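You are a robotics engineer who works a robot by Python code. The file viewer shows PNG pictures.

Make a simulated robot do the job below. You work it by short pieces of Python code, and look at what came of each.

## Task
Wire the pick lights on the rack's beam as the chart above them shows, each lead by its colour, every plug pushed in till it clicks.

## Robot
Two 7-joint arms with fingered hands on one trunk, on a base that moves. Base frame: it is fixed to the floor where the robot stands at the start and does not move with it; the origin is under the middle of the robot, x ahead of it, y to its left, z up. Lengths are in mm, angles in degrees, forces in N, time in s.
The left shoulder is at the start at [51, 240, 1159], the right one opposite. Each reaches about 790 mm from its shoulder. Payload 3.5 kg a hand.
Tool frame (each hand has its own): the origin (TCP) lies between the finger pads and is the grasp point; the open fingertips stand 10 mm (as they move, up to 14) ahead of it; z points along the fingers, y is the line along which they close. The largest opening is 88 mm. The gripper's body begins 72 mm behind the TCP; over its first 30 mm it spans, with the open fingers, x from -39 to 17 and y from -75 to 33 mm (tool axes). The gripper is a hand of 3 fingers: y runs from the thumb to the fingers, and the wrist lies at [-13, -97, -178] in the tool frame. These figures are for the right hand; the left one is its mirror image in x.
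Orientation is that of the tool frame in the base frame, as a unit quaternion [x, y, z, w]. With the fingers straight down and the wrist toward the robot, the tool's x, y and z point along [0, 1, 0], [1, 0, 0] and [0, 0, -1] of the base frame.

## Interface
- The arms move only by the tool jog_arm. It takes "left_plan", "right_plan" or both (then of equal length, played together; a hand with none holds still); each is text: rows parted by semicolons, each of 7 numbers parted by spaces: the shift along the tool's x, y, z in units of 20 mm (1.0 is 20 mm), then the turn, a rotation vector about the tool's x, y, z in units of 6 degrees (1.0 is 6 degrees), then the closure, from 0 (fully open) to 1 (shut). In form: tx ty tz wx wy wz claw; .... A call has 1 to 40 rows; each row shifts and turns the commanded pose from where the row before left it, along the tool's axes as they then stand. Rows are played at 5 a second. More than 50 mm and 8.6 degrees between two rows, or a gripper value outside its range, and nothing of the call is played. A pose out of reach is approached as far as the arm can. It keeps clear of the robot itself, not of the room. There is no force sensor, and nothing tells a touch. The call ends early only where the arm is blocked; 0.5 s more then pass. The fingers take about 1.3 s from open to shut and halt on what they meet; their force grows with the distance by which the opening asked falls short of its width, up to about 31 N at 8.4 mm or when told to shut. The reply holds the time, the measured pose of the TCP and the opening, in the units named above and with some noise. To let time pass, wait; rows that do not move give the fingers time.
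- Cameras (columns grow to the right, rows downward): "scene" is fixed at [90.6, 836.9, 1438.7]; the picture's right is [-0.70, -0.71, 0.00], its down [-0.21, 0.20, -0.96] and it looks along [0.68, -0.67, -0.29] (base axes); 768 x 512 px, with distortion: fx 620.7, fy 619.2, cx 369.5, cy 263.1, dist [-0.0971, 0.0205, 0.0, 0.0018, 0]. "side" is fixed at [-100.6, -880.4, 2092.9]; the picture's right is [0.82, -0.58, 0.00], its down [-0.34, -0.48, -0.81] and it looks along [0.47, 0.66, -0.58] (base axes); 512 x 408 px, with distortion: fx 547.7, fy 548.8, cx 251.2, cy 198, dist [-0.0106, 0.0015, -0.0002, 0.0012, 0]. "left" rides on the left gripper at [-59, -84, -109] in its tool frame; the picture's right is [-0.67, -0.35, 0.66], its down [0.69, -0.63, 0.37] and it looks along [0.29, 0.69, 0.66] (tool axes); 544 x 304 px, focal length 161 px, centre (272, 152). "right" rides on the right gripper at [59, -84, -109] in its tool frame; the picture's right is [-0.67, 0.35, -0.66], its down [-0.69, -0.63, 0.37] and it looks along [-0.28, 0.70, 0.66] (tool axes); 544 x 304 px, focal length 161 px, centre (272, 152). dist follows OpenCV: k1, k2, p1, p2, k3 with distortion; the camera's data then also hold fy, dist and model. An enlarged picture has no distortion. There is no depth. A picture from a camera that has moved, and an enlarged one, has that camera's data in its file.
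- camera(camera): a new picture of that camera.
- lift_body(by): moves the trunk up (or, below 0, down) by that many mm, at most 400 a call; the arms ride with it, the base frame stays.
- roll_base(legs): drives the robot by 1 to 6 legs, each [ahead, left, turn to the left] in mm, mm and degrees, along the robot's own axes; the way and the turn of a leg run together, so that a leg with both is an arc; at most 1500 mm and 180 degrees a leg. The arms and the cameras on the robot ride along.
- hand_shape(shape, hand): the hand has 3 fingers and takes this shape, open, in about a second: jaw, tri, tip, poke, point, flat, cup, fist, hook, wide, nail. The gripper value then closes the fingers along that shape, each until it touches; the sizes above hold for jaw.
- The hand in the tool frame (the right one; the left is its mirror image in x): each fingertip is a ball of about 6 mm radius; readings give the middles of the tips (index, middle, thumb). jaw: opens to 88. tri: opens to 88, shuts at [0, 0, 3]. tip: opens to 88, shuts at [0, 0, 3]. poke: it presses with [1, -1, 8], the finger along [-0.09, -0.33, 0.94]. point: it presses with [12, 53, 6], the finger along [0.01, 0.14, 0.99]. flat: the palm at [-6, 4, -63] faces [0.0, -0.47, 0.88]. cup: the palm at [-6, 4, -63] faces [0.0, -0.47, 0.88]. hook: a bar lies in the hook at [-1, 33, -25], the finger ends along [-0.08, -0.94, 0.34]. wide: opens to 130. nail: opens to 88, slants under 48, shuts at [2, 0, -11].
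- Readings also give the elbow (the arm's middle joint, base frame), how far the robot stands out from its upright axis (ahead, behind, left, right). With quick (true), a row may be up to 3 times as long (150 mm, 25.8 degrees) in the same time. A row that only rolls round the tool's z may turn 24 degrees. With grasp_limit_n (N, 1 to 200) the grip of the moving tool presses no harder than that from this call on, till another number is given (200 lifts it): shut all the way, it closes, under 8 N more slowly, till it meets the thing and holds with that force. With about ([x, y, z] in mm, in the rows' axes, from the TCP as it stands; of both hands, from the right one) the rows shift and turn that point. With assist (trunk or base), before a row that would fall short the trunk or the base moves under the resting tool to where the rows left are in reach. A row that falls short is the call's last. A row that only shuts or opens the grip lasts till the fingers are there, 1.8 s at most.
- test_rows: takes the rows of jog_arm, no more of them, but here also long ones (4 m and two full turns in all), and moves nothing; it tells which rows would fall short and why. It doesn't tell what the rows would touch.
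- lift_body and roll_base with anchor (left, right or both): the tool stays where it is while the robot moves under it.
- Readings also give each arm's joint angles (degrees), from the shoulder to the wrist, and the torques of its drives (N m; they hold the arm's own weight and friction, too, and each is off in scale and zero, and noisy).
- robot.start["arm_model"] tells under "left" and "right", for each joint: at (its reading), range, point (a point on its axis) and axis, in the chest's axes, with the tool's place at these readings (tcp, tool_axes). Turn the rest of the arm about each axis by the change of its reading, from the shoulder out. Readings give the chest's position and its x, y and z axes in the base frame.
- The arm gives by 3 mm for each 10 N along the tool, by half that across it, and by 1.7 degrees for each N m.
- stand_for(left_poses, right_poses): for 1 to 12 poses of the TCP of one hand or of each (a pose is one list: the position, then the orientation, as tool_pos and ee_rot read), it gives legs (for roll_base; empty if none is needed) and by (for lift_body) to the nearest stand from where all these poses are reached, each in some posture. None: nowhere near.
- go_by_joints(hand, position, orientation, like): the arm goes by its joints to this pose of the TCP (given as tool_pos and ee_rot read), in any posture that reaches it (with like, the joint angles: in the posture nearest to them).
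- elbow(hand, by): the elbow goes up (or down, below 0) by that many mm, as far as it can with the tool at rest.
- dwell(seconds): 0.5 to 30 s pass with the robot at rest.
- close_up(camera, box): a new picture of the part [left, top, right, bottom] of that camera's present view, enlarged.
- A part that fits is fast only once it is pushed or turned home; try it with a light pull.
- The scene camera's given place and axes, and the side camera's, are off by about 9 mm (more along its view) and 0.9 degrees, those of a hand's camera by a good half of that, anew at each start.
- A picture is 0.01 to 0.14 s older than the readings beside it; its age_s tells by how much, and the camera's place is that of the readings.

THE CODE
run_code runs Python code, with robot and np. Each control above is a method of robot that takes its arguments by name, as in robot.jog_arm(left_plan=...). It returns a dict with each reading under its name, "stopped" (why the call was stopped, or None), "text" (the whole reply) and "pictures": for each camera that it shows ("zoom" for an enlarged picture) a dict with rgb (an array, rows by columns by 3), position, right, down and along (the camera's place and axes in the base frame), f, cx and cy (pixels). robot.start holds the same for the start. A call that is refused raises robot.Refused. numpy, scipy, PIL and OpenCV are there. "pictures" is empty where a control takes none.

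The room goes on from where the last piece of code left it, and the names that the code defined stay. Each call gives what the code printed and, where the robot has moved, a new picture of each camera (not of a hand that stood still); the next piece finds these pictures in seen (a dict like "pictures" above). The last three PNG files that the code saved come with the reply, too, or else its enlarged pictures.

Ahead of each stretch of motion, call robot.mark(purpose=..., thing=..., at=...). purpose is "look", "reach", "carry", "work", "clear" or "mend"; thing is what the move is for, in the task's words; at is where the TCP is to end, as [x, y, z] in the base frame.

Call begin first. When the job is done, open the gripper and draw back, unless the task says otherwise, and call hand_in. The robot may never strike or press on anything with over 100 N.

Request:
begin()

```text
The code runs in /workdir/runs/start0.
time: 0.0
left_tool_pos: [409.3, 211.7, 882.9]
left_ee_rot: [0.707, 0.707, 0.0, -0.001]
left_opening: 87.8
left_shape: jaw
left_fingertips: [[-4.9, 49.6, 2.1], [8.8, 50.3, 3.3], [-0.5, -49.4, 0.8]]
left_joint angles: [12.7, -6.7, 3.8, 135.5, 40.3, -129.0, 41.2]
left_joint torques: [4.82, 0.46, 0.05, 2.78, 0.09, 0.22, 0.1]
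left_elbow: [104.0, 202.9, 864.0]
right_tool_pos: [491.9, -267.1, 883.4]
right_ee_rot: [0.708, 0.706, 0.0, -0.001]
right_opening: 87.6
right_shape: jaw
right_fingertips: [[5.4, 48.7, 1.9], [-9.3, 50.7, 3.1], [0.0, -49.6, 1.1]]
right_joint angles: [33.0, 59.9, -30.0, 118.1, 64.1, -89.9, 77.3]
right_joint torques: [11.99, 6.28, 5.63, 1.26, -0.29, 0.16, 0.04]
right_elbow: [187.4, -476.1, 1028.1]
trunk travel left (down, up): [-239.0, 215.0]
robot x, y, heading: [1.0, -1.6, -0.1]
stands out: [557.0, 230.0, 302.0, 555.0]
chest position: [10.0, -2.6, 1162.4]
chest axes: [[0.9921, 0.0001, -0.1257], [0.0, 1.0, 0.0008], [0.1257, -0.0008, 0.9921]]
at 0 s; pictures: scene, right, left, side
```

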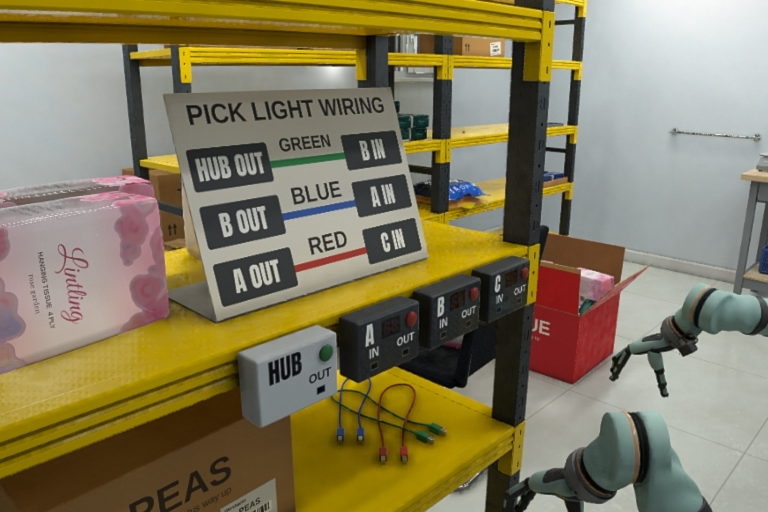

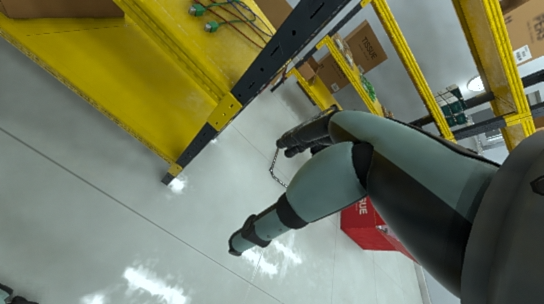

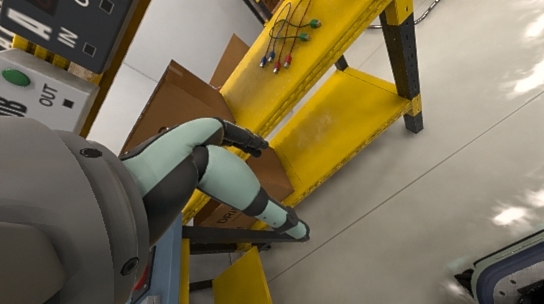

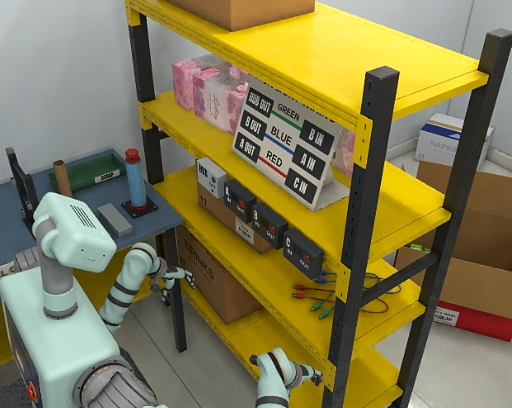

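```python
import numpy as np, cv2, json
from PIL import Image
print(robot.start.keys())
for k,v in robot.start.items():
    if k not in ('pictures','text'): print(k, v)
for k,p in robot.start['pictures'].items():
    print(k, {a:b for a,b in p.items() if a!='rgb'})
r=robot.close_up(camera='scene', box=[220,240,540,450])
print(r['text'])
Image.fromarray(r['pictures']['zoom']['rgb']).save('z1.png')
r=robot.close_up(camera='scene', box=[310,360,470,480])
Image.fromarray(r['pictures']['zoom']['rgb']).save('z2.png')
r=robot.close_up(camera='side', box=[270,250,410,340])
Image.fromarray(r['pictures']['zoom']['rgb']).save('z3.png')
print({a:b for a,b in r['pictures']['zoom'].items() if a!='rgb'})
```

```text
dict_keys(['stopped', 'text', 'time', 'left_tool_pos', 'left_ee_rot', 'left_opening', 'left_shape', 'left_fingertips', 'left_joint angles', 'left_joint torques', 'left_elbow', 'right_tool_pos', 'right_ee_rot', 'right_opening', 'right_shape', 'right_fingertips', 'right_joint angles', 'right_joint torques', 'right_elbow', 'trunk travel left (down, up)', 'robot x, y, heading', 'stands out', 'chest position', 'chest axes', 'pictures', 'arm_model'])
stopped None
time 0.0
left_tool_pos [409.3, 211.7, 882.9]
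left_ee_rot [0.707, 0.707, 0.0, -0.001]
left_opening 87.8
left_shape jaw
left_fingertips [[-4.9, 49.6, 2.1], [8.8, 50.3, 3.3], [-0.5, -49.4, 0.8]]
left_joint angles [12.7, -6.7, 3.8, 135.5, 40.3, -129.0, 41.2]
left_joint torques [4.82, 0.46, 0.05, 2.78, 0.09, 0.22, 0.1]
left_elbow [104.0, 202.9, 864.0]
right_tool_pos [491.9, -267.1, 883.4]
right_ee_rot [0.708, 0.706, 0.0, -0.001]
right_opening 87.6
right_shape jaw
right_fingertips [[5.4, 48.7, 1.9], [-9.3, 50.7, 3.1], [0.0, -49.6, 1.1]]
right_joint angles [33.0, 59.9, -30.0, 118.1, 64.1, -89.9, 77.3]
right_joint torques [11.99, 6.28, 5.63, 1.26, -0.29, 0.16, 0.04]
right_elbow [187.4, -476.1, 1028.1]
trunk travel left (down, up) [-239.0, 215.0]
robot x, y, heading [1.0, -1.6, -0.1]
stands out [557.0, 230.0, 302.0, 555.0]
chest position [10.0, -2.6, 1162.4]
chest axes [[0.9921, 0.0001, -0.1257], [0.0, 1.0, 0.0008], [0.1257, -0.0008, 0.9921]]
arm_model {'left': {'at': [12.75, -6.65, 3.8, 135.49, 40.27, -128.97, 41.18], 'range': [[-66.0, 170.0], [-23.0, 147.0], [-147.0, 147.0], [2.0, 144.0], [-164.0, 164.0], [-164.0, 164.0], [-172.0, 172.0]], 'point': [[37.3, 174.0, 0.8], [41.7, 241.2, 1.2], [60.1, 230.1, -86.5], [131.4, 204.1, -285.3], [205.1, 209.7, -224.2], [310.2, 226.9, -61.6], [348.6, 226.9, -100.9]], 'axis': [[0.0006, -0.9556, -0.2947], [0.9749, -0.0651, 0.213], [-0.2039, 0.1233, 0.9712], [-0.0247, -0.9924, 0.1208], [-0.5406, -0.0884, -0.8366], [-0.7574, -0.6517, -0.0395], [-0.6983, 0.0007, 0.7158]], 'slides': [False, False, False, False, False, False, False], 'tcp': [428.9, 214.1, -225.6], 'tool_axes': [[0.0001, 1.0, -0.0009], [0.9919, 0.0, 0.1269], [0.1269, -0.0009, -0.9919]]}, 'right': {'at': [33.02, 59.85, -30.01, 118.14, 64.06, -89.88, 77.28], 'range': [[-66.0, 170.0], [-23.0, 147.0], [-147.0, 147.0], [2.0, 144.0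], [-164.0, 164.0], [-164.0, 164.0], [-172.0, 172.0]], 'point': [[37.3, -172.0, 1.1], [48.1, -238.5, 4.3], [84.4, -313.5, -30.7], [195.3, -476.7, -110.3], [274.1, -423.6, -96.6], [393.3, -277.8, -48.7], [431.8, -277.8, -88.1]], 'axis': [[-0.0008, -0.9551, 0.2963], [-0.8373, -0.1614, -0.5223], [0.4015, -0.83, -0.3872], [0.0975, -0.3816, 0.9192], [0.6136, 0.7502, 0.2463], [0.954, -0.1898, 0.2321], [0.6983, -0.0006, -0.7158]], 'slides': [False, False, False, False, False, False, False], 'tcp': [512.0, -265.3, -212.8], 'tool_axes': [[-0.0005, 1.0, -0.0014], [0.9919, 0.0007, 0.1269], [0.1269, -0.0013, -0.9919]]}}
scene {'position': array([  90.6,  836.9, 1438.7]), 'right': array([-0.7016, -0.7126,  0.    ]), 'down': array([-0.2077,  0.2045, -0.9566]), 'along': array([ 0.6817, -0.6711, -0.2915]), 'f': 620.7, 'cx': 369.5, 'cy': 263.1, 'fy': 619.2, 'dist': array([-0.0971,  0.0205,  0.    ,  0.0018,  0.    ]), 'model': 'radial', 'age_s': 0.084}
right {'position': array([ 409.2, -209.3,  993. ]), 'right': array([ 0.35  , -0.67  ,  0.6548]), 'down': array([-0.6296, -0.6857, -0.3652]), 'along': array([ 0.6937, -0.2844, -0.6618]), 'f': 161.1, 'cx': 272.0, 'cy': 152.0, 'age_s': 0.082}
left {'position': array([324.8, 154.1, 992.7]), 'right': array([-0.3488, -0.6688, -0.6566]), 'down': array([-0.6304,  0.6858, -0.3639]), 'along': array([ 0.6936,  0.2869, -0.6607]), 'f': 161.1, 'cx': 272.0, 'cy': 152.0, 'age_s': 0.083}
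side {'position': array([-100.6, -880.4, 2092.9]), 'right': array([ 0.8167, -0.5771,  0.    ]), 'down': array([-0.3375, -0.4776, -0.8112]), 'along': array([ 0.4681,  0.6625, -0.5848]), 'f': 547.7, 'cx': 251.2, 'cy': 198.0, 'fy': 548.8, 'dist': array([-0.0106,  0.0015, -0.0002,  0.0012,  0.    ]), 'model': 'radial', 'age_s': 0.102}
2.36 times; it has an f, cx and cy of its own
{'position': array([-100.6, -880.4, 2092.9]), 'right': array([ 0.8167, -0.5771,  0.    ]), 'down': array([-0.3375, -0.4776, -0.8112]), 'along': array([ 0.4681,  0.6625, -0.5848]), 'f': 2002.0, 'cx': -68.6, 'cy': -149.5, 'age_s': 0.102}
at 0 s; pictures: z1.png, z2.png, z3.png
```

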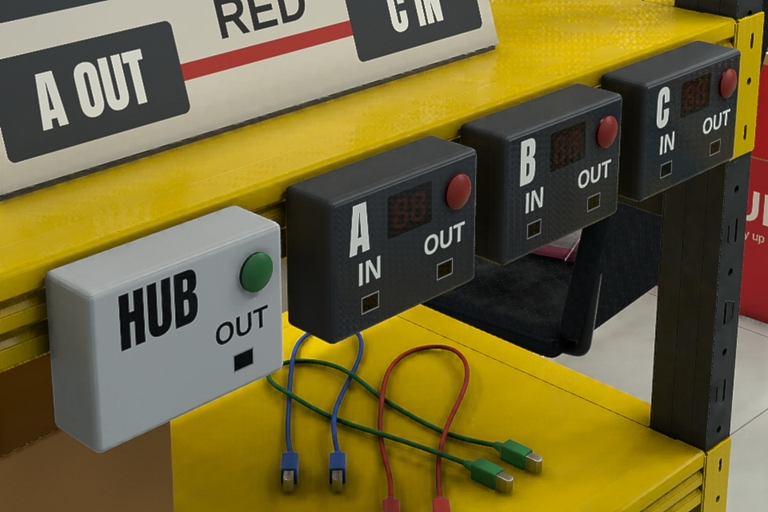

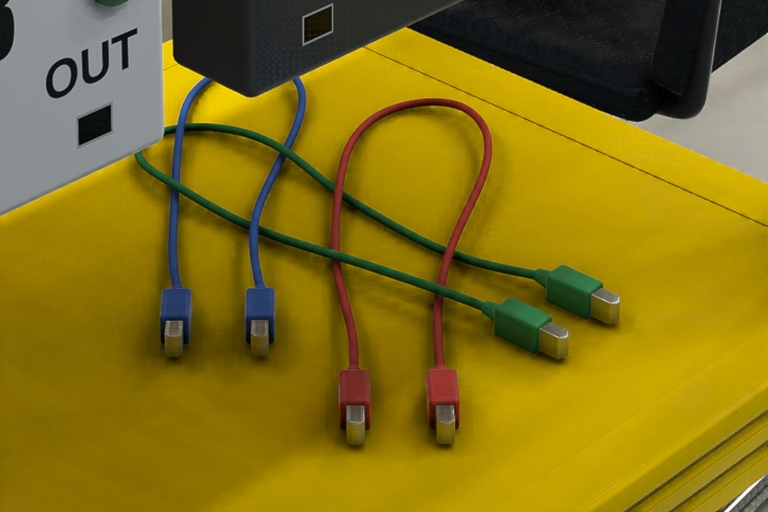

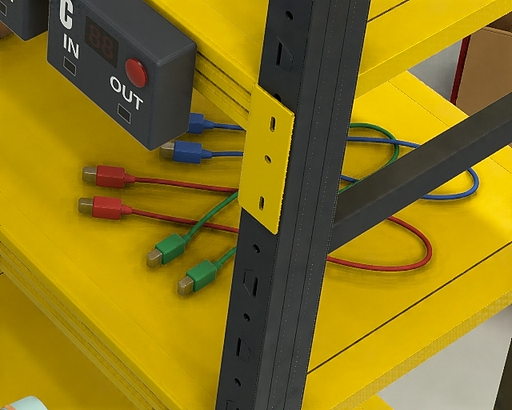

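```python
Z={}
def zoom(name,cam,box,save=True):
    r=robot.close_up(camera=cam, box=box)
    p=r['pictures']['zoom']; Z[name]=p
    if save: Image.fromarray(p['rgb']).save(name+'.png')
    print(name,p['rgb'].shape,round(p['f'],1),round(p['cx'],1),round(p['cy'],1))
    return p
zoom('a1','scene',[325,370,415,430])
zoom('a2','scene',[365,415,455,475])
zoom('a3','scene',[325,410,385,450])
```

```text
a1 (512, 768, 3) 5196.0 380.5 -899.6
a2 (512, 768, 3) 5129.2 46.0 -1266.2
a3 (512, 768, 3) 7738.0 568.1 -1846.2
at 0 s; pictures: a1.png, a2.png, a3.png
```

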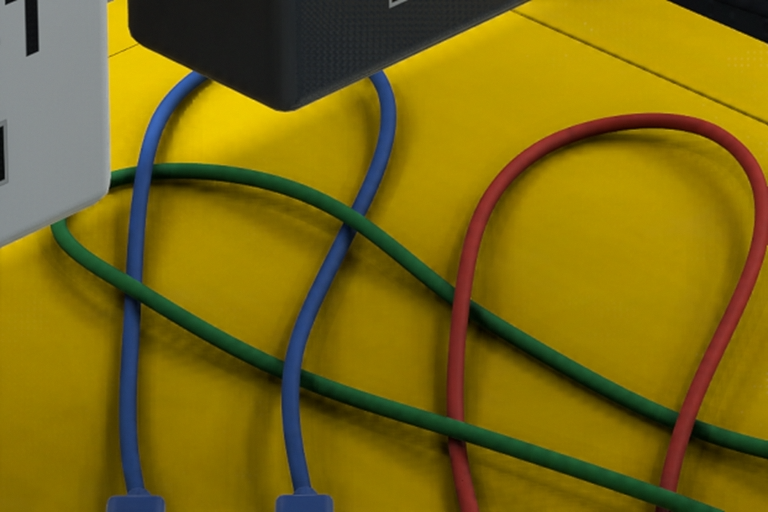

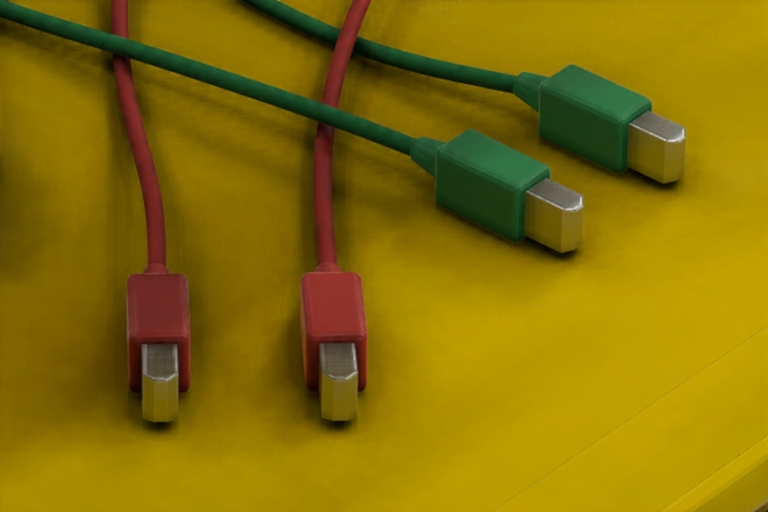

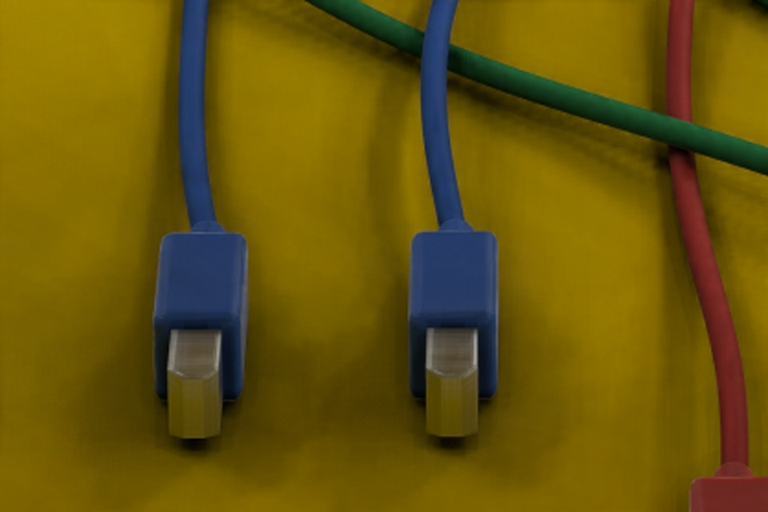

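```python
zoom('b1','scene',[290,350,380,410])
zoom('b2','scene',[355,310,445,370])
zoom('b3','scene',[435,270,525,330])
```

```text
b1 (512, 768, 3) 5203.5 675.9 -731.8
b2 (512, 768, 3) 5256.9 124.9 -398.9
b3 (512, 768, 3) 5244.1 -553.5 -58.2
at 0 s; pictures: b1.png, b2.png, b3.png
```

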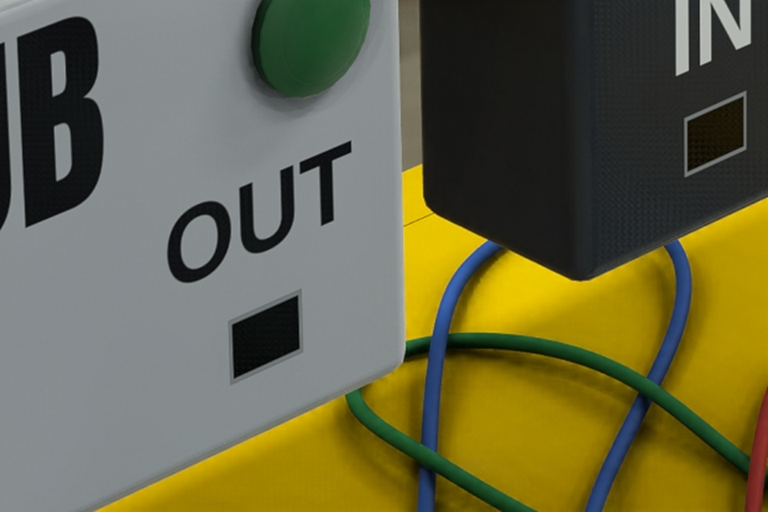

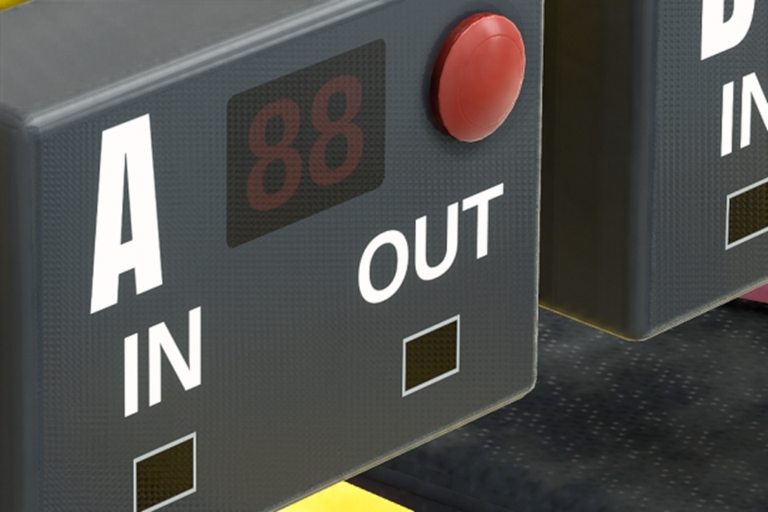

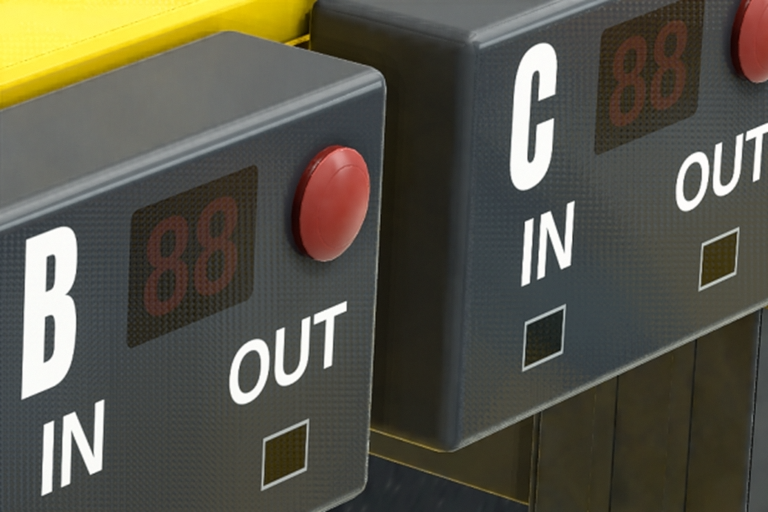

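```python
zoom('c1','side',[190,150,275,218])
zoom('c2','side',[245,205,330,273])
zoom('c3','left',[0,0,160,120])
```

```text
c1 (410, 512, 3) 3298.4 368.7 288.9
c2 (410, 512, 3) 3301.6 37.2 -42.1
c3 (304, 544, 3) 408.0 689.1 385.1
at 0 s; pictures: c1.png, c2.png, c3.png
```

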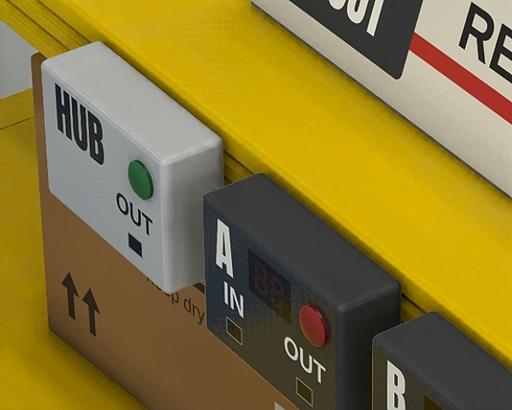

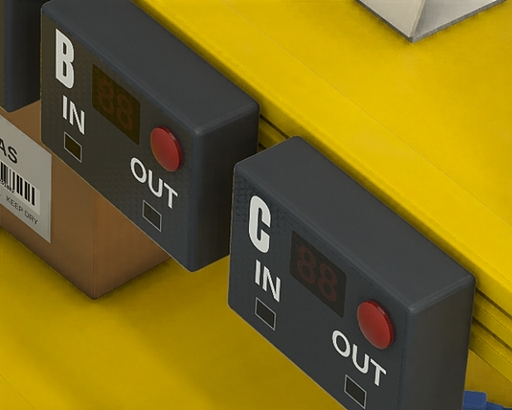

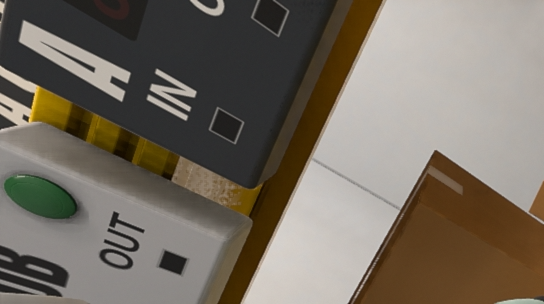

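```python
zoom('d1','left',[240,0,350,80])
zoom('d2','right',[170,0,290,70])
zoom('d3','side',[280,270,365,338])
```

```text
d1 (304, 544, 3) 612.0 184.6 577.6
d2 (304, 544, 3) 699.4 454.4 660.1
d3 (410, 512, 3) 3298.4 -173.6 -432.8
at 0 s; pictures: d1.png, d2.png, d3.png
```

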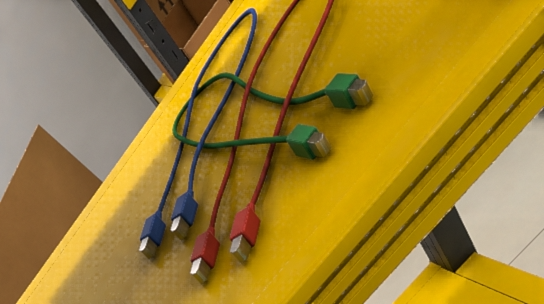

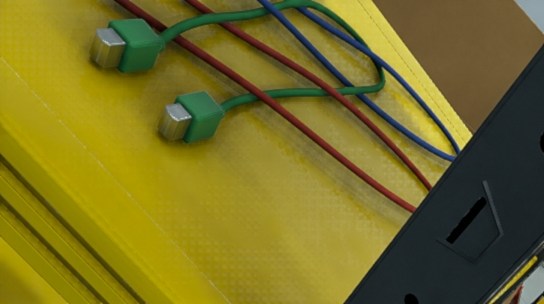

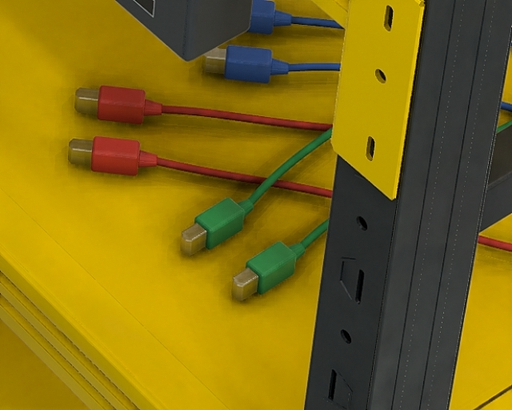

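```python
def ray(p,uv):
    u,v=uv
    if 'dist' in p:
        K=np.array([[p['f'],0,p['cx']],[0,p.get('fy',p['f']),p['cy']],[0,0,1]])
        x,y=cv2.undistortPoints(np.array([[[u,v]]],float),K,np.array(p['dist']))[0,0]
    else:
        x=(u-p['cx'])/p['f']; y=(v-p['cy'])/p['f']
    d=x*np.array(p['right'])+y*np.array(p['down'])+np.array(p['along'])
    return np.array(p['position'],float), d/np.linalg.norm(d)
def proj(p,X):
    d=np.array(X,float)-p['position']
    z=d@p['along']; x=d@p['right']/z; y=d@p['down']/z
    if 'dist' in p:
        k1,k2,p1,p2,k3=p['dist']; r2=x*x+y*y; s=1+k1*r2+k2*r2*r2+k3*r2**3
        x,y=x*s+2*p1*x*y+p2*(r2+2*x*x), y*s+p1*(r2+2*y*y)+2*p2*x*y
    return np.array([p['cx']+p['f']*x,p['cy']+p.get('fy',p['f'])*y])
def tri(obs):
    A=np.zeros((3,3));b=np.zeros(3);R=[]
    for n,uv in obs:
        o,d=ray(Z[n] if isinstance(n,str) else n,uv);M=np.eye(3)-np.outer(d,d);A+=M;b+=M@o;R.append((o,M))
    X=np.linalg.solve(A,b)
    return X,[round(float(np.linalg.norm(M@(X-o))),1) for o,M in R]
np.set_printoptions(precision=1,suppress=True,linewidth=150)
O={
'hub':[('b1',(266,337)),('c1',(135,245)),('c3',(173,262))],
'Ain':[('b1',(715,134)),('c1',(234,331)),('c3',(226,125))],
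'Aout':[('b2',(430.5,356)),('c1',(304,391)),('c3',(269,14))],
'Bin':[('b2',(752,212)),('c2',(73,146))],
'Bout':[('b3',(285,455)),('c2',(152,216))],
'Cin':[('b3',(544,338)),('c2',(265,313))],
'Cout':[('b3',(719,259)),('c2',(355,391))],
'G1tip':[('a2',(572,228)),('d3',(189,243)),('d1',(324,147)),('d2',(101,52))],
'G2tip':[('a2',(675,159)),('d3',(241,289)),('d1',(364,94)),('d2',(169,124))],
'G1neck':[('a2',(412,150)),('d3',(252,201)),('d1',(280,140)),('d2',(171,34))],
'G2neck':[('a2',(515,85)),('d3',(304,245)),('d1',(320,93)),('d2',(230,104))],
'R1tip':[('a2',(160,400)),('d3',(76,101)),('d1',(198,275))],
'R2tip':[('a2',(340,398)),('d3',(69,152)),('d1',(238,255))],
'R1neck':[('a2',(156,266)),('d3',(161,108)),('d1',(212,227))],
'R2neck':[('a2',(327,264)),('d3',(156,160)),('d1',(253,202))],
'B1tip':[('a3',(194,407)),('d1',(147,251))],
'B2tip':[('a3',(452,405)),('d3',(205,61)),('d1',(178,231))],
'B1neck':[('a3',(204,225)),('d3',(290,19)),('d1',(161,210))],
'B2neck':[('a3',(452,222)),('d3',(288,68)),('d1',(190,190))],
}
for k,o in O.items():
    print(k,*tri(o), '| fixed only', tri(o[:2])[0])
```

```text
hub [ 641.7  384.3 1060.1] [7.3, 7.8, 7.1] | fixed only [ 638.1  389.4 1060.8]
Ain [ 640.9  288.8 1060.3] [6.5, 7.1, 5.2] | fixed only [ 639.   293.1 1060.6]
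Aout [ 640.4  226.  1060.4] [6.2, 6.9, 3.6] | fixed only [ 639.4  229.2 1060.7]
Bin [ 640.1  142.7 1060.9] [6.6, 6.6] | fixed only [ 640.1  142.7 1060.9]
Bout [ 640.5   78.2 1060.5] [6.3, 6.3] | fixed only [ 640.5   78.2 1060.5]
Cin [ 641.1   -7.9 1060.8] [6.6, 6.6] | fixed only [ 641.1   -7.9 1060.8]
Cout [ 641.5  -72.2 1060.8] [6.7, 6.7] | fixed only [ 641.5  -72.2 1060.8]
G1tip [762.4   9.3 760.3] [13.3, 3.8, 2.8, 7.3] | fixed only [761.7   9.3 753.4]
G2tip [764.3 -30.3 760.7] [13.8, 3.8, 3.8, 7.9] | fixed only [763.3 -31.3 753.1]
G1neck [810.9  12.8 764. ] [16.0, 2.9, 5.3, 11.6] | fixed only [809.3  12.2 754.1]
G2neck [812.7 -27.  763. ] [15.6, 2.9, 4.8, 11.8] | fixed only [811.1 -28.  753.9]
R1tip [779.9 126.1 759.4] [10.4, 3.8, 7.2] | fixed only [780.3 128.2 754. ]
R2tip [752.   98.2 759.5] [10.1, 3.8, 6.7] | fixed only [752.2  99.4 754.3]
R1neck [813.9  92.4 760.6] [9.3, 4.5, 5.5] | fixed only [814.4  94.3 756.4]
R2neck [786.3  63.7 760.6] [9.1, 4.1, 5.7] | fixed only [786.9  65.6 756.2]
B1tip [882.8 137.6 758.6] [8.3, 8.3] | fixed only [882.8 137.6 758.6]
B2tip [859.9 108.5 758.7] [10.6, 4.4, 6.8] | fixed only [860.8 110.4 753.4]
B1neck [921.6 103.6 759.5] [9.0, 5.3, 5.7] | fixed only [922.4 106.5 755.9]
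B2neck [893.9  75.8 759.9] [9.0, 4.5, 5.1] | fixed only [894.8  77.3 755.8]
at 0 s; pictures: none, as the robot has not moved
```

```python
zoom('e1','scene',[440,220,740,420])
zoom('e2','scene',[400,372,610,512])
zoom('e3','side',[230,220,460,404])
```

```text
e1 (512, 768, 3) 1518.8 -172.7 110.5
e2 (512, 768, 3) 2157.7 -98.7 -380.7
e3 (410, 512, 3) 1217.3 47.3 -48.7
at 0 s; pictures: e1.png, e2.png, e3.png
```

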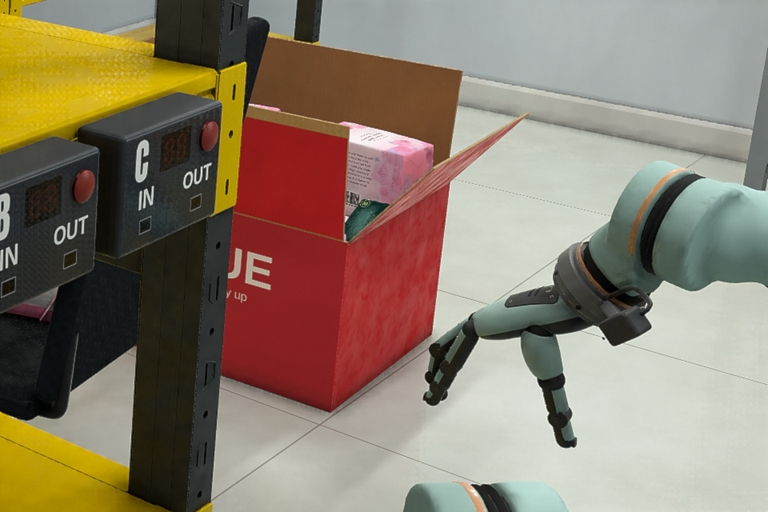

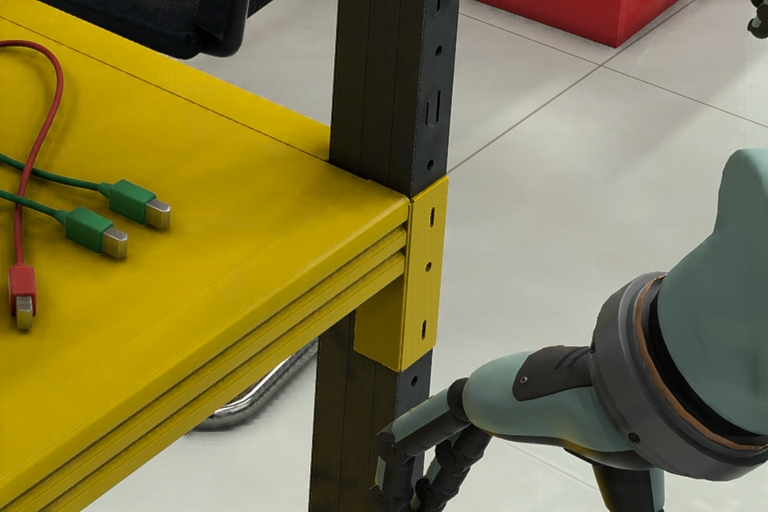

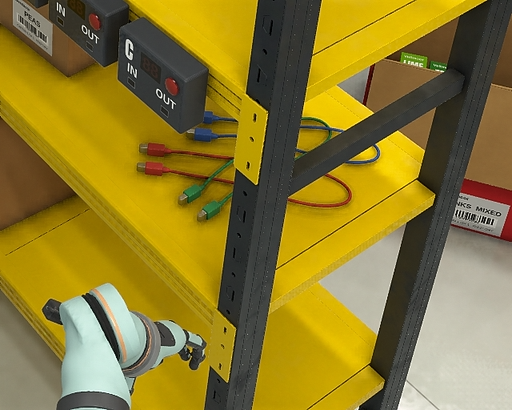

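```python
zoom('f1','side',[100,170,300,330])
zoom('f2','scene',[590,270,768,400])
zoom('f3','left',[130,0,430,170])
```

```text
f1 (410, 512, 3) 1399.2 387.3 71.7
f2 (512, 768, 3) 2334.5 -815.5 -26.4
f3 (304, 544, 3) 288.0 257.7 271.8
at 0 s; pictures: f1.png, f2.png, f3.png
```

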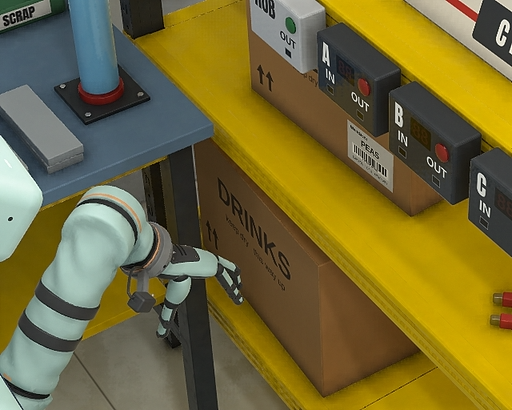

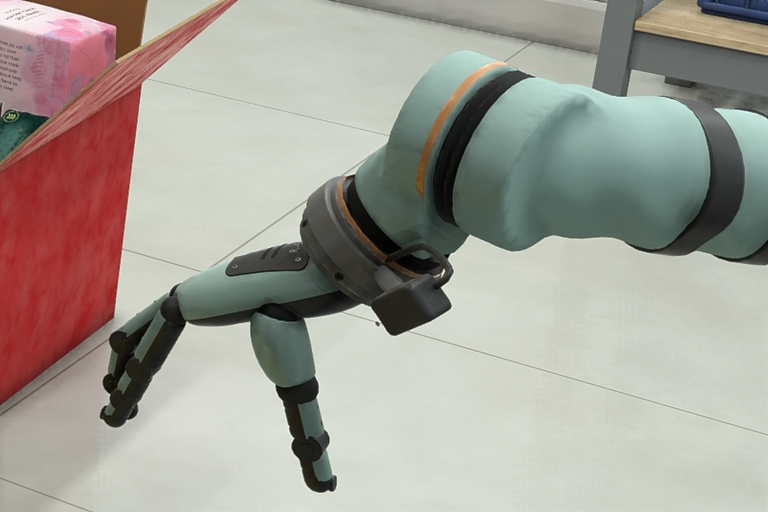

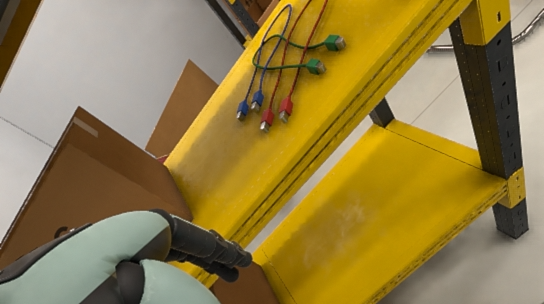

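```python
zoom('g1','scene',[595,335,685,405])
zoom('g2','side',[150,255,210,315])
zoom('g3','right',[215,110,345,270])
```

```text
g1 (512, 768, 3) 4336.2 -1545.7 -510.3
g2 (410, 512, 3) 3733.4 741.7 -387.8
g3 (304, 544, 3) 306.0 256.8 79.8
at 0 s; pictures: g1.png, g2.png, g3.png
```

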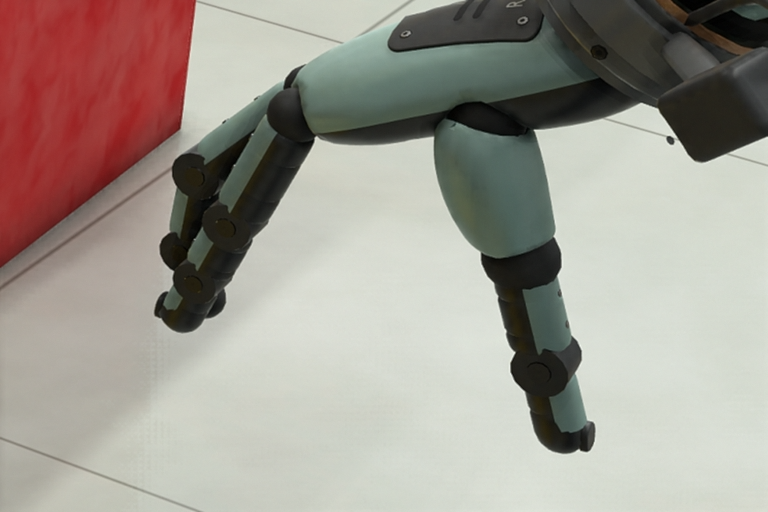

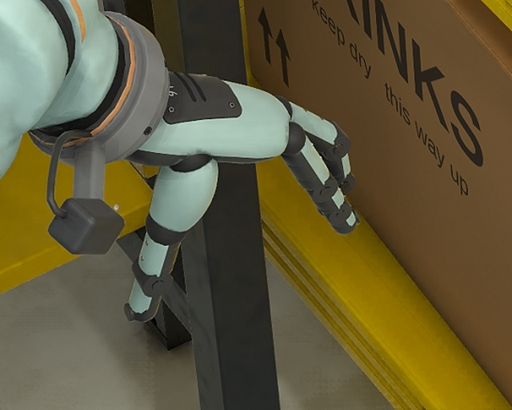

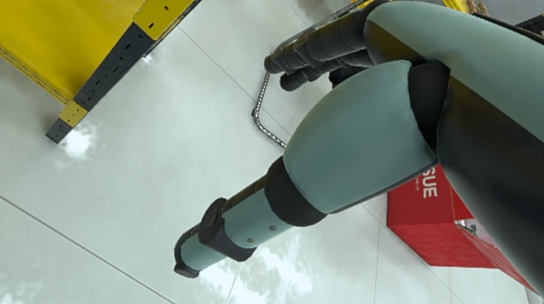

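```python
from scipy.spatial.transform import Rotation as Rot
from scipy.optimize import least_squares
S0=robot.start
def pose(r,h): return np.array(r[h+'_tool_pos'],float), Rot.from_quat(r[h+'_ee_rot']).as_matrix()
for h in ('left','right'):
    P,R=pose(S0,h)
    for i,t in enumerate(S0[h+'_fingertips']):
        X=P+R@np.array(t)
        print(h,i,X,'g1',proj(Z['g1'],X),'g2',proj(Z['g2'],X),'g3',proj(Z['g3'],X),'e2',proj(Z['e2'],X),'e3',proj(Z['e3'],X),'f3',proj(Z['f3'],X))
    X=S0['pictures'][h]['position']; print(h,'cam',R.T@(X-P),proj(Z['g1'],X),proj(Z['g2'],X))
def onplane(n,uv,ax,val):
    o,d=ray(Z[n] if isinstance(n,str) else n,uv); t=(val-o[ax])/d[ax]; return o+t*d
print('shelf corner',tri([('e2',(410,201)),('e3',(215,312)),]))
print('post back corner on shelf',onplane('e2',(330,160),2,745))
print('carton corner',onplane('f1',(411,215),2,750),onplane('f3',(192,222),2,750),onplane('f3',(165,163),2,750), onplane('f1',(252,92),2,750))
print('front edge',onplane('f1',(200,75),2,750),onplane('f1',(480,360),2,750))
print('back edge',onplane('f3',(165,160),2,750),onplane('e3',(350,97),2,750),onplane('e3',(432,196),2,750))
```

```text
left 0 [458.9 206.8 880.7] g1 [-557.7 1191.9] g2 [365.3 219.9] g3 [10976.9  8901.6] e2 [392.9 466.3] e3 [-75.4 149.4] f3 [244.3 259.7]
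left 1 [459.6 220.5 879.5] g1 [-601.4 1229. ] g2 [351.4 203.5] g3 [8907.5 7234.1] e2 [371.2 484.8] e3 [-79.9 144.1] f3 [231.4 274.5]
left 2 [359.9 211.2 882.2] g1 [ -90.7 1463.2] g2 [166.1 304.5] g3 [1670.2  904.6] e2 [625.3 601.3] e3 [-140.4  177. ] f3 [313.8 416.8]
left cam [ -57.4  -84.7 -109.8] [322.7 871.7] [131.8 234.9]
right 0 [ 540.6 -261.8  881.4] g1 [133.4 262.1] g2 [1180.5  851.7] g3 [270.6  69.6] e2 [736.8   3.6] e3 [190.4 355.4] f3 [1022.9 -784.1]
right 1 [ 542.6 -276.5  880.2] g1 [149.9 246.8] g2 [1209.7  878.3] g3 [286.2  85.3] e2 [745.  -4.] e3 [199.9 364.1] f3 [1066.5 -836.2]
right 2 [ 442.3 -267.   882.4] g1 [502.9 375.4] g2 [985.5 992. ] g3 [196.4 240.4] e2 [920.7  60. ] e3 [126.8 401.2] f3 [ 2941.9 -2494.9]
right cam [  57.7  -83.  -109.4] [611.6  94.1] [823.5 737.1]
shelf corner (array([ 680.3, -159.9,  742.5]), [4.9, 4.9])
post back corner on shelf [ 730.8 -157.4  745. ]
carton corner [798.9 333.7 750. ] [802.7 327.9 750. ] [1137.2  343.3  750. ] [764.3 720.9 750. ]
front edge [718.8 810.2 750. ] [707.8  58.7 750. ]
back edge [1152.4  340.   750. ] [1141.7   29.1  750. ] [1081.6 -190.7  750. ]
at 0 s; pictures: none, as the robot has not moved
```

```python
# tag each picture with its camera and the tool pose
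META={}
def tag(n,cam,r=None):
    META[n]={'cam':cam}
    if cam in('left','right'):
        META[n]['P'],META[n]['R']=pose(r,cam)
for n in ['a1','a2','a3','b1','b2','b3','e1','e2','f2','g1']: tag(n,'scene')
for n in ['c1','c2','d3','e3','f1','g2']: tag(n,'side')
for n in ['c3','d1','f3']: tag(n,'left',S0)
for n in ['d2','g3']: tag(n,'right',S0)
for h in ('left','right'):
    Z['s_'+h]=S0['pictures'][h]; tag('s_'+h,h,S0)
CAMS=['scene','side','left','right']
CORR={c:np.zeros(6) for c in CAMS}
def cpic(n,corr=None):
    corr=CORR if corr is None else corr
    p=Z[n]; c=corr[META[n]['cam']]
    Rc=np.stack([p['right'],p['down'],p['along']],1)
    U,_,Vt=np.linalg.svd(Rc); Rc=U@Vt
    R2=Rc@Rot.from_rotvec(np.radians(c[3:])).as_matrix()
    q={k:v for k,v in p.items() if k!='rgb'}
    q['position']=p['position']+Rc@c[:3]; q['right'],q['down'],q['along']=R2.T
    return q
O['shelfc']=[('e2',(410,201)),('e3',(215,312))]
O['btnH']=[('b1',(313,28)),('c1',(139,181)),('c3',(40,198))]
O['btnA']=[('b2',(484,79)),('c1',(312,327))]
O['btnB']=[('b3',(338,205)),('c2',(163,151))]
PL,RL=pose(S0,'left');PR,RR=pose(S0,'right')
ft=lambda r,h,i: pose(r,h)[0]+pose(r,h)[1]@np.array(r[h+'_fingertips'][i])
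KN=[(ft(S0,'right',0),'g1',(181,313),1.0),(ft(S0,'right',1),'g1',(205,298),1.0),(ft(S0,'right',2),'g1',(556,430),1.0),
    (ft(S0,'left',0),'g2',(343,221),1.0),(ft(S0,'left',2),'g2',(143,308),1.0),
    (ft(S0,'right',2),'g3',(193,256),1.2),(ft(S0,'right',0),'g3',(275,63),1.2),(ft(S0,'right',1),'g3',(289,82),1.2),
    (ft(S0,'left',0),'f3',(243,259),1.2),(ft(S0,'left',1),'f3',(230,274),1.2)]
def BA(O,KN,extra=None,verbose=True):
    names=list(O); X0=np.array([tri([(cpic(n),uv) for n,uv in O[k]])[0] for k in names])
    def unpack(x):
        return {c:x[6*i:6*i+6] for i,c in enumerate(CAMS)}, dict(zip(names,x[24:].reshape(-1,3)))
    used=set(n for k in O for n,_ in O[k])|set(k[1] for k in KN)
    def res(x,det=False):
        corr,X=unpack(x); pics={n:cpic(n,corr) for n in used}; r=[];D=[]
        for k in names:
            for n,uv in O[k]:
                p=pics[n]; d=(X[k]-p['position'])@p['along']
                e=(proj(p,X[k])-uv)*d/p['f']; s=np.hypot(0.5 if 'tip' not in k and 'neck' not in k else 1.2,1.0*d/p['f'])
                r+=list(e/s);D.append((k,n,e))
        for Xk,n,uv,s in KN:
            p=pics[n]; d=(Xk-p['position'])@p['along']; e=(proj(p,Xk)-uv)*d/p['f']; r+=list(e/s);D.append(('known',n,e))
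        for c in CAMS:
            s=1 if c in('scene','side') else 0.55
            r+=list(corr[c]/(s*np.array([6,6,10,.6,.6,.6])))
        if extra: r+=extra(X)
        return D if det else np.array(r)
    sol=least_squares(res,np.concatenate([np.concatenate([CORR[c] for c in CAMS]),X0.ravel()]),loss='soft_l1',f_scale=2)
    corr,X=unpack(sol.x)
    if verbose:
        for c in CAMS: print(c,np.round(corr[c],2).tolist())
        for k,n,e in res(sol.x,True):
            if np.linalg.norm(e)>1.5: print('  res',k,n,e)
    return corr,X
SOCK=['hub','Ain','Aout','Bin','Bout','Cin','Cout']
def extra(X):
    z=np.array([X[k][2] for k in SOCK]); r=list((z-z.mean())/0.2)
    z=np.array([X[k][2] for k in X if k.endswith('tip')]); r+=list((z-z.mean())/1.0)
    return r
corr,X=BA(O,KN,extra)
CORR.update(corr)
for k in X: print(k,X[k])
```

```text
scene [-5.02, -10.57, 9.33, 0.19, -0.15, 0.27]
side [-3.2, 1.66, 1.83, 0.05, 0.45, 0.08]
left [1.53, 0.12, -5.73, -0.16, -0.11, 0.04]
right [-0.9, 1.67, 12.6, -0.17, -0.12, -0.07]
  res G1tip d3 [-1.5  1.6]
  res G1tip d2 [ 2.1 -1.4]
  res G2tip d3 [-1.9  0.6]
  res G2tip d2 [ 1.8 -0.5]
  res G1neck a2 [-2.  -1.5]
  res G1neck d1 [ 3.9 -1. ]
  res G1neck d2 [-2.2  0.8]
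  res G2neck a2 [-2.3 -1. ]
  res G2neck d1 [ 2.4 -1.5]
  res G2neck d2 [-2.1  1. ]
  res R1neck d1 [-1.6  0. ]
  res R2neck d1 [-2.1  0.5]
  res B1neck d1 [-3.1  0.6]
  res shelfc e3 [ 2. -3.]
  res known g1 [-1.5  0. ]
hub [ 650.7  383.3 1065.8]
Ain [ 651.1  287.3 1065.8]
Aout [ 651.2  223.5 1065.8]
Bin [ 651.5  137.2 1065.8]
Bout [ 651.6   73.  1065.8]
Cin [ 651.9  -12.8 1065.8]
Cout [ 652.2  -76.9 1065.8]
G1tip [774.1   3.9 757.5]
G2tip [775.6 -35.8 757.9]
G1neck [823.6   7.6 759.9]
G2neck [825.3 -32.3 759.2]
R1tip [794.5 121.9 758.6]
R2tip [766.2  93.5 758.6]
R1neck [828.3  87.9 760.7]
R2neck [800.3  58.7 760.7]
B1tip [903.6 132.7 758.1]
B2tip [874.9 104.2 758.4]
B1neck [936.8  99.6 760.2]
B2neck [908.9  71.1 760.2]
shelfc [ 693.8 -164.9  748.1]
btnH [ 649.2  373.6 1113.7]
btnA [ 649.3  212.9 1113.7]
btnB [ 649.2   62.9 1113.8]
at 0 s; pictures: none, as the robot has not moved
```

```python
def op(n,uv,ax,val): return onplane(cpic(n),uv,ax,val)
print('upper shelf corner',op('e1',(220,70),0,694),' bracket bottom',op('e1',(215,213),0,692))
print('lower beam bottom',op('e2',(403,275),0,694), 'bracket',op('e2',(402,372),0,692))
print('box C corners',op('e1',(222,103),0,652),op('e1',(212,214),0,652),op('e1',(117,257),0,652),op('e1',(116,140),0,652))
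print('hub corners',op('c1',(42,62),0,651),op('c1',(49,187),0,651),op('c1',(172,292),0,651))
print('post',op('e2',(330,160),2,749),op('e2',(448,177),0,690))
print('carton',op('f1',(411,215),2,749),op('f3',(192,222),2,749),op('f3',(165,163),2,749), op('f1',(252,92),2,749))
print('carton top',op('f3',(79,106),1,328),op('c3',(436,151),1,328))
print('brace',op('e3',(295,170),1,-190),op('e3',(460,80),1,-190),op('e3',(295,190),1,-200))
for z in (750,800,850,900): print('bench corner',z,op('f1',(214,126),2,z),op('f1',(0,203),2,z))
# lead paths
Z['z2']=robot.close_up(camera='scene', box=[310,360,470,480])['pictures']['zoom']; tag('z2','scene')
red=[(353,365),(348,320),(335,265),(337,200),(348,150),(380,113),(430,101),(475,115),(488,150),(470,205),(447,255),(438,310),(439,365)]
grn=[(484,305),(430,288),(335,256),(255,229),(178,187),(138,155),(160,133),(200,127),(250,136),(287,152),(340,193),(400,230),(450,254),(500,268),(537,273)]
for nm,L in (('red',red),('green',grn)):
    Pts=np.array([op('z2',uv,2,755) for uv in L]); print(nm,np.linalg.norm(np.diff(Pts,axis=0),axis=1).sum());print(Pts[:,:2].T)
print('blue loop',op('e3',(379,152),2,752),op('d1',(255,12),2,752))
```

```text
upper shelf corner [ 694.  -167.9 1138.9]  bracket bottom [ 692.  -172.4 1021.5]
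lower beam bottom [ 694.  -162.2  699.7] bracket [ 692.  -165.5  631.6]
box C corners [ 652.  -102.8 1135. ] [ 652.  -100.1 1050.7] [ 652.    19.  1051.4] [ 652.    27.3 1137. ]
hub corners [ 651.   473.6 1136.4] [ 651.   474.7 1053.4] [ 651.   347.4 1055.4]
post [ 753.8 -169.   749. ] [ 690.  -198.5  752. ]
carton [810.  327.8 749. ] [805.2 329.8 749. ] [1144.2  345.9  749. ] [777.8 714.5 749. ]
carton top [1044.9  328.   970.4] [1041.3  328.   970. ]
brace [ 775.1 -190.   985.7] [1095.4 -190.   969.1] [ 769.1 -200.   962.4]
bench corner 750 [683.  671.4 750. ] [339.6 693.1 750. ]
bench corner 800 [653.6 613.6 800. ] [323.1 634.5 800. ]
bench corner 850 [624.3 555.8 850. ] [306.5 575.9 850. ]
bench corner 900 [595. 498. 900.] [290.  517.3 900. ]
red 556.7027845101197
[[ 836.   864.   903.   946.8  979.7  996.3  986.2  957.4  926.1  894.3  869.9  839.3  807.6]
 [  81.1   55.9   25.3  -20.3  -62.1 -104.4 -134.4 -140.1 -115.6  -65.6  -21.    18.9   52.8]]
green 519.3031685450899
[[ 826.5  855.3  909.   956.1 1015.5 1056.2 1066.  1055.5 1028.6 1001.6  950.7  903.   869.5  843.1  827.1]
 [  -0.1    7.3   19.4   29.9   29.5   22.    -2.6  -22.7  -35.2  -37.2  -26.5  -21.8  -22.8  -30.7  -40.2]]
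blue loop [1093.   -92.2  752. ] [1069. -103.  752.]
at 0 s; pictures: 026_zoom.png
```

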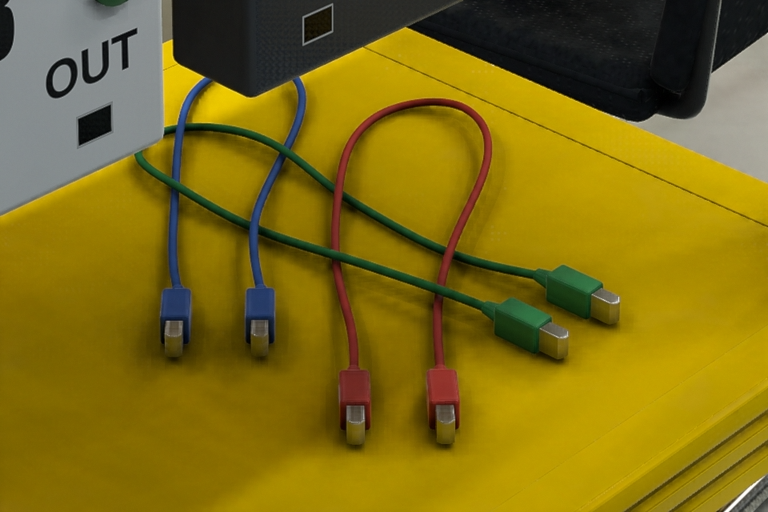

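```python
AM=S0['arm_model']
def chest(r): return np.array(r['chest position'],float), np.array(r['chest axes'],float).T
def rotm(a,t):
    a=a/np.linalg.norm(a);K=np.array([[0,-a[2],a[1]],[a[2],0,-a[0]],[-a[1],a[0],0]]);return np.eye(3)+np.sin(t)*K+(1-np.cos(t))*K@K
ARM={h:dict(at=np.array(AM[h]['at']),pt=np.array(AM[h]['point']),ax=np.array(AM[h]['axis']),tcp=np.array(AM[h]['tcp']),T=np.array(AM[h]['tool_axes']).T,rng=np.array(AM[h]['range'])) for h in AM}
def fk(h,q,ch):
    A=ARM[h];R=ch[1].copy();t=ch[0].copy();pts=[];axs=[]
    for i in range(7):
        p=R@A['pt'][i]+t;a=R@A['ax'][i];pts.append(p);axs.append(a)
        Ri=rotm(A['ax'][i],np.radians(q[i]-A['at'][i]))
        t=t+R@(A['pt'][i]-Ri@A['pt'][i]);R=R@Ri
    return R@A['tcp']+t,R@A['T'],np.array(pts),np.array(axs)
ch0=chest(S0)
for h in ('left','right'):
    P,R,pts,axs=fk(h,S0[h+'_joint angles'],ch0);print(h,P,pts[3],S0[h+'_elbow'])
def spheres(h,q,ch):
    P,R,pts,axs=fk(h,q,ch); m=np.array([1,1,1]) if h=='right' else np.array([-1,1,1])
    W=pts[5]; L=[]
    for t in np.linspace(0,1,6): L.append((pts[1]+(pts[3]-pts[1])*t,58,'up'))
    for t in np.linspace(0.15,1,7): L.append((pts[3]+(W-pts[3])*t,44,'fore'))
    s6=1 if axs[5]@(W-pts[4])>0 else -1
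    L.append((W+s6*axs[5]*25,50,'wr'))
    L.append((W-s6*axs[5]*15,48,'wr'))
    T=lambda v:P+R@(m*np.array(v))
    L+=[(T([-13,-75,-148]),42,'wr'),(T([-13,-56,-122]),42,'fl'),(T([59,-88,-116]),26,'cam'),(T([35,-75,-130]),22,'cam'),
        (T([-3,-25,-85]),24,'palm'),(T([-3,0,-72]),22,'palm'),(T([-3,22,-58]),22,'palm'),(T([0,-32,-55]),16,'th'),(T([-2,32,-30]),18,'fi')]
    return L
def overlay(n,sph,fn):
    p=cpic(n);im=Z[n]['rgb'].copy()
    for c,r,_ in sph:
        d=(c-p['position'])@p['along']
        if d>50: cv2.circle(im,tuple(int(v) for v in proj(p,c)),int(r*p['f']/d),(255,0,255),1)
    Image.fromarray(im).save(fn)
overlay('f2',spheres('right',S0['right_joint angles'],ch0),'o1.png')
overlay('f1',spheres('left',S0['left_joint angles'],ch0),'o2.png')
zoom('h1','side',[0,160,310,408],save=False);tag('h1','side')
overlay('h1',spheres('left',S0['left_joint angles'],ch0)+spheres('right',S0['right_joint angles'],ch0),'o3.png')
```

```text
left [406.8 211.5 884.6] [104.2 201.5 863. ] [104.0, 202.9, 864.0]
right [ 491.2 -268.3  886.5] [ 189.8 -479.4 1028.2] [187.4, -476.1, 1028.1]
h1 (410, 512, 3) 900.4 415.3 62.9
at 0 s; pictures: o1.png, o2.png, o3.png
```

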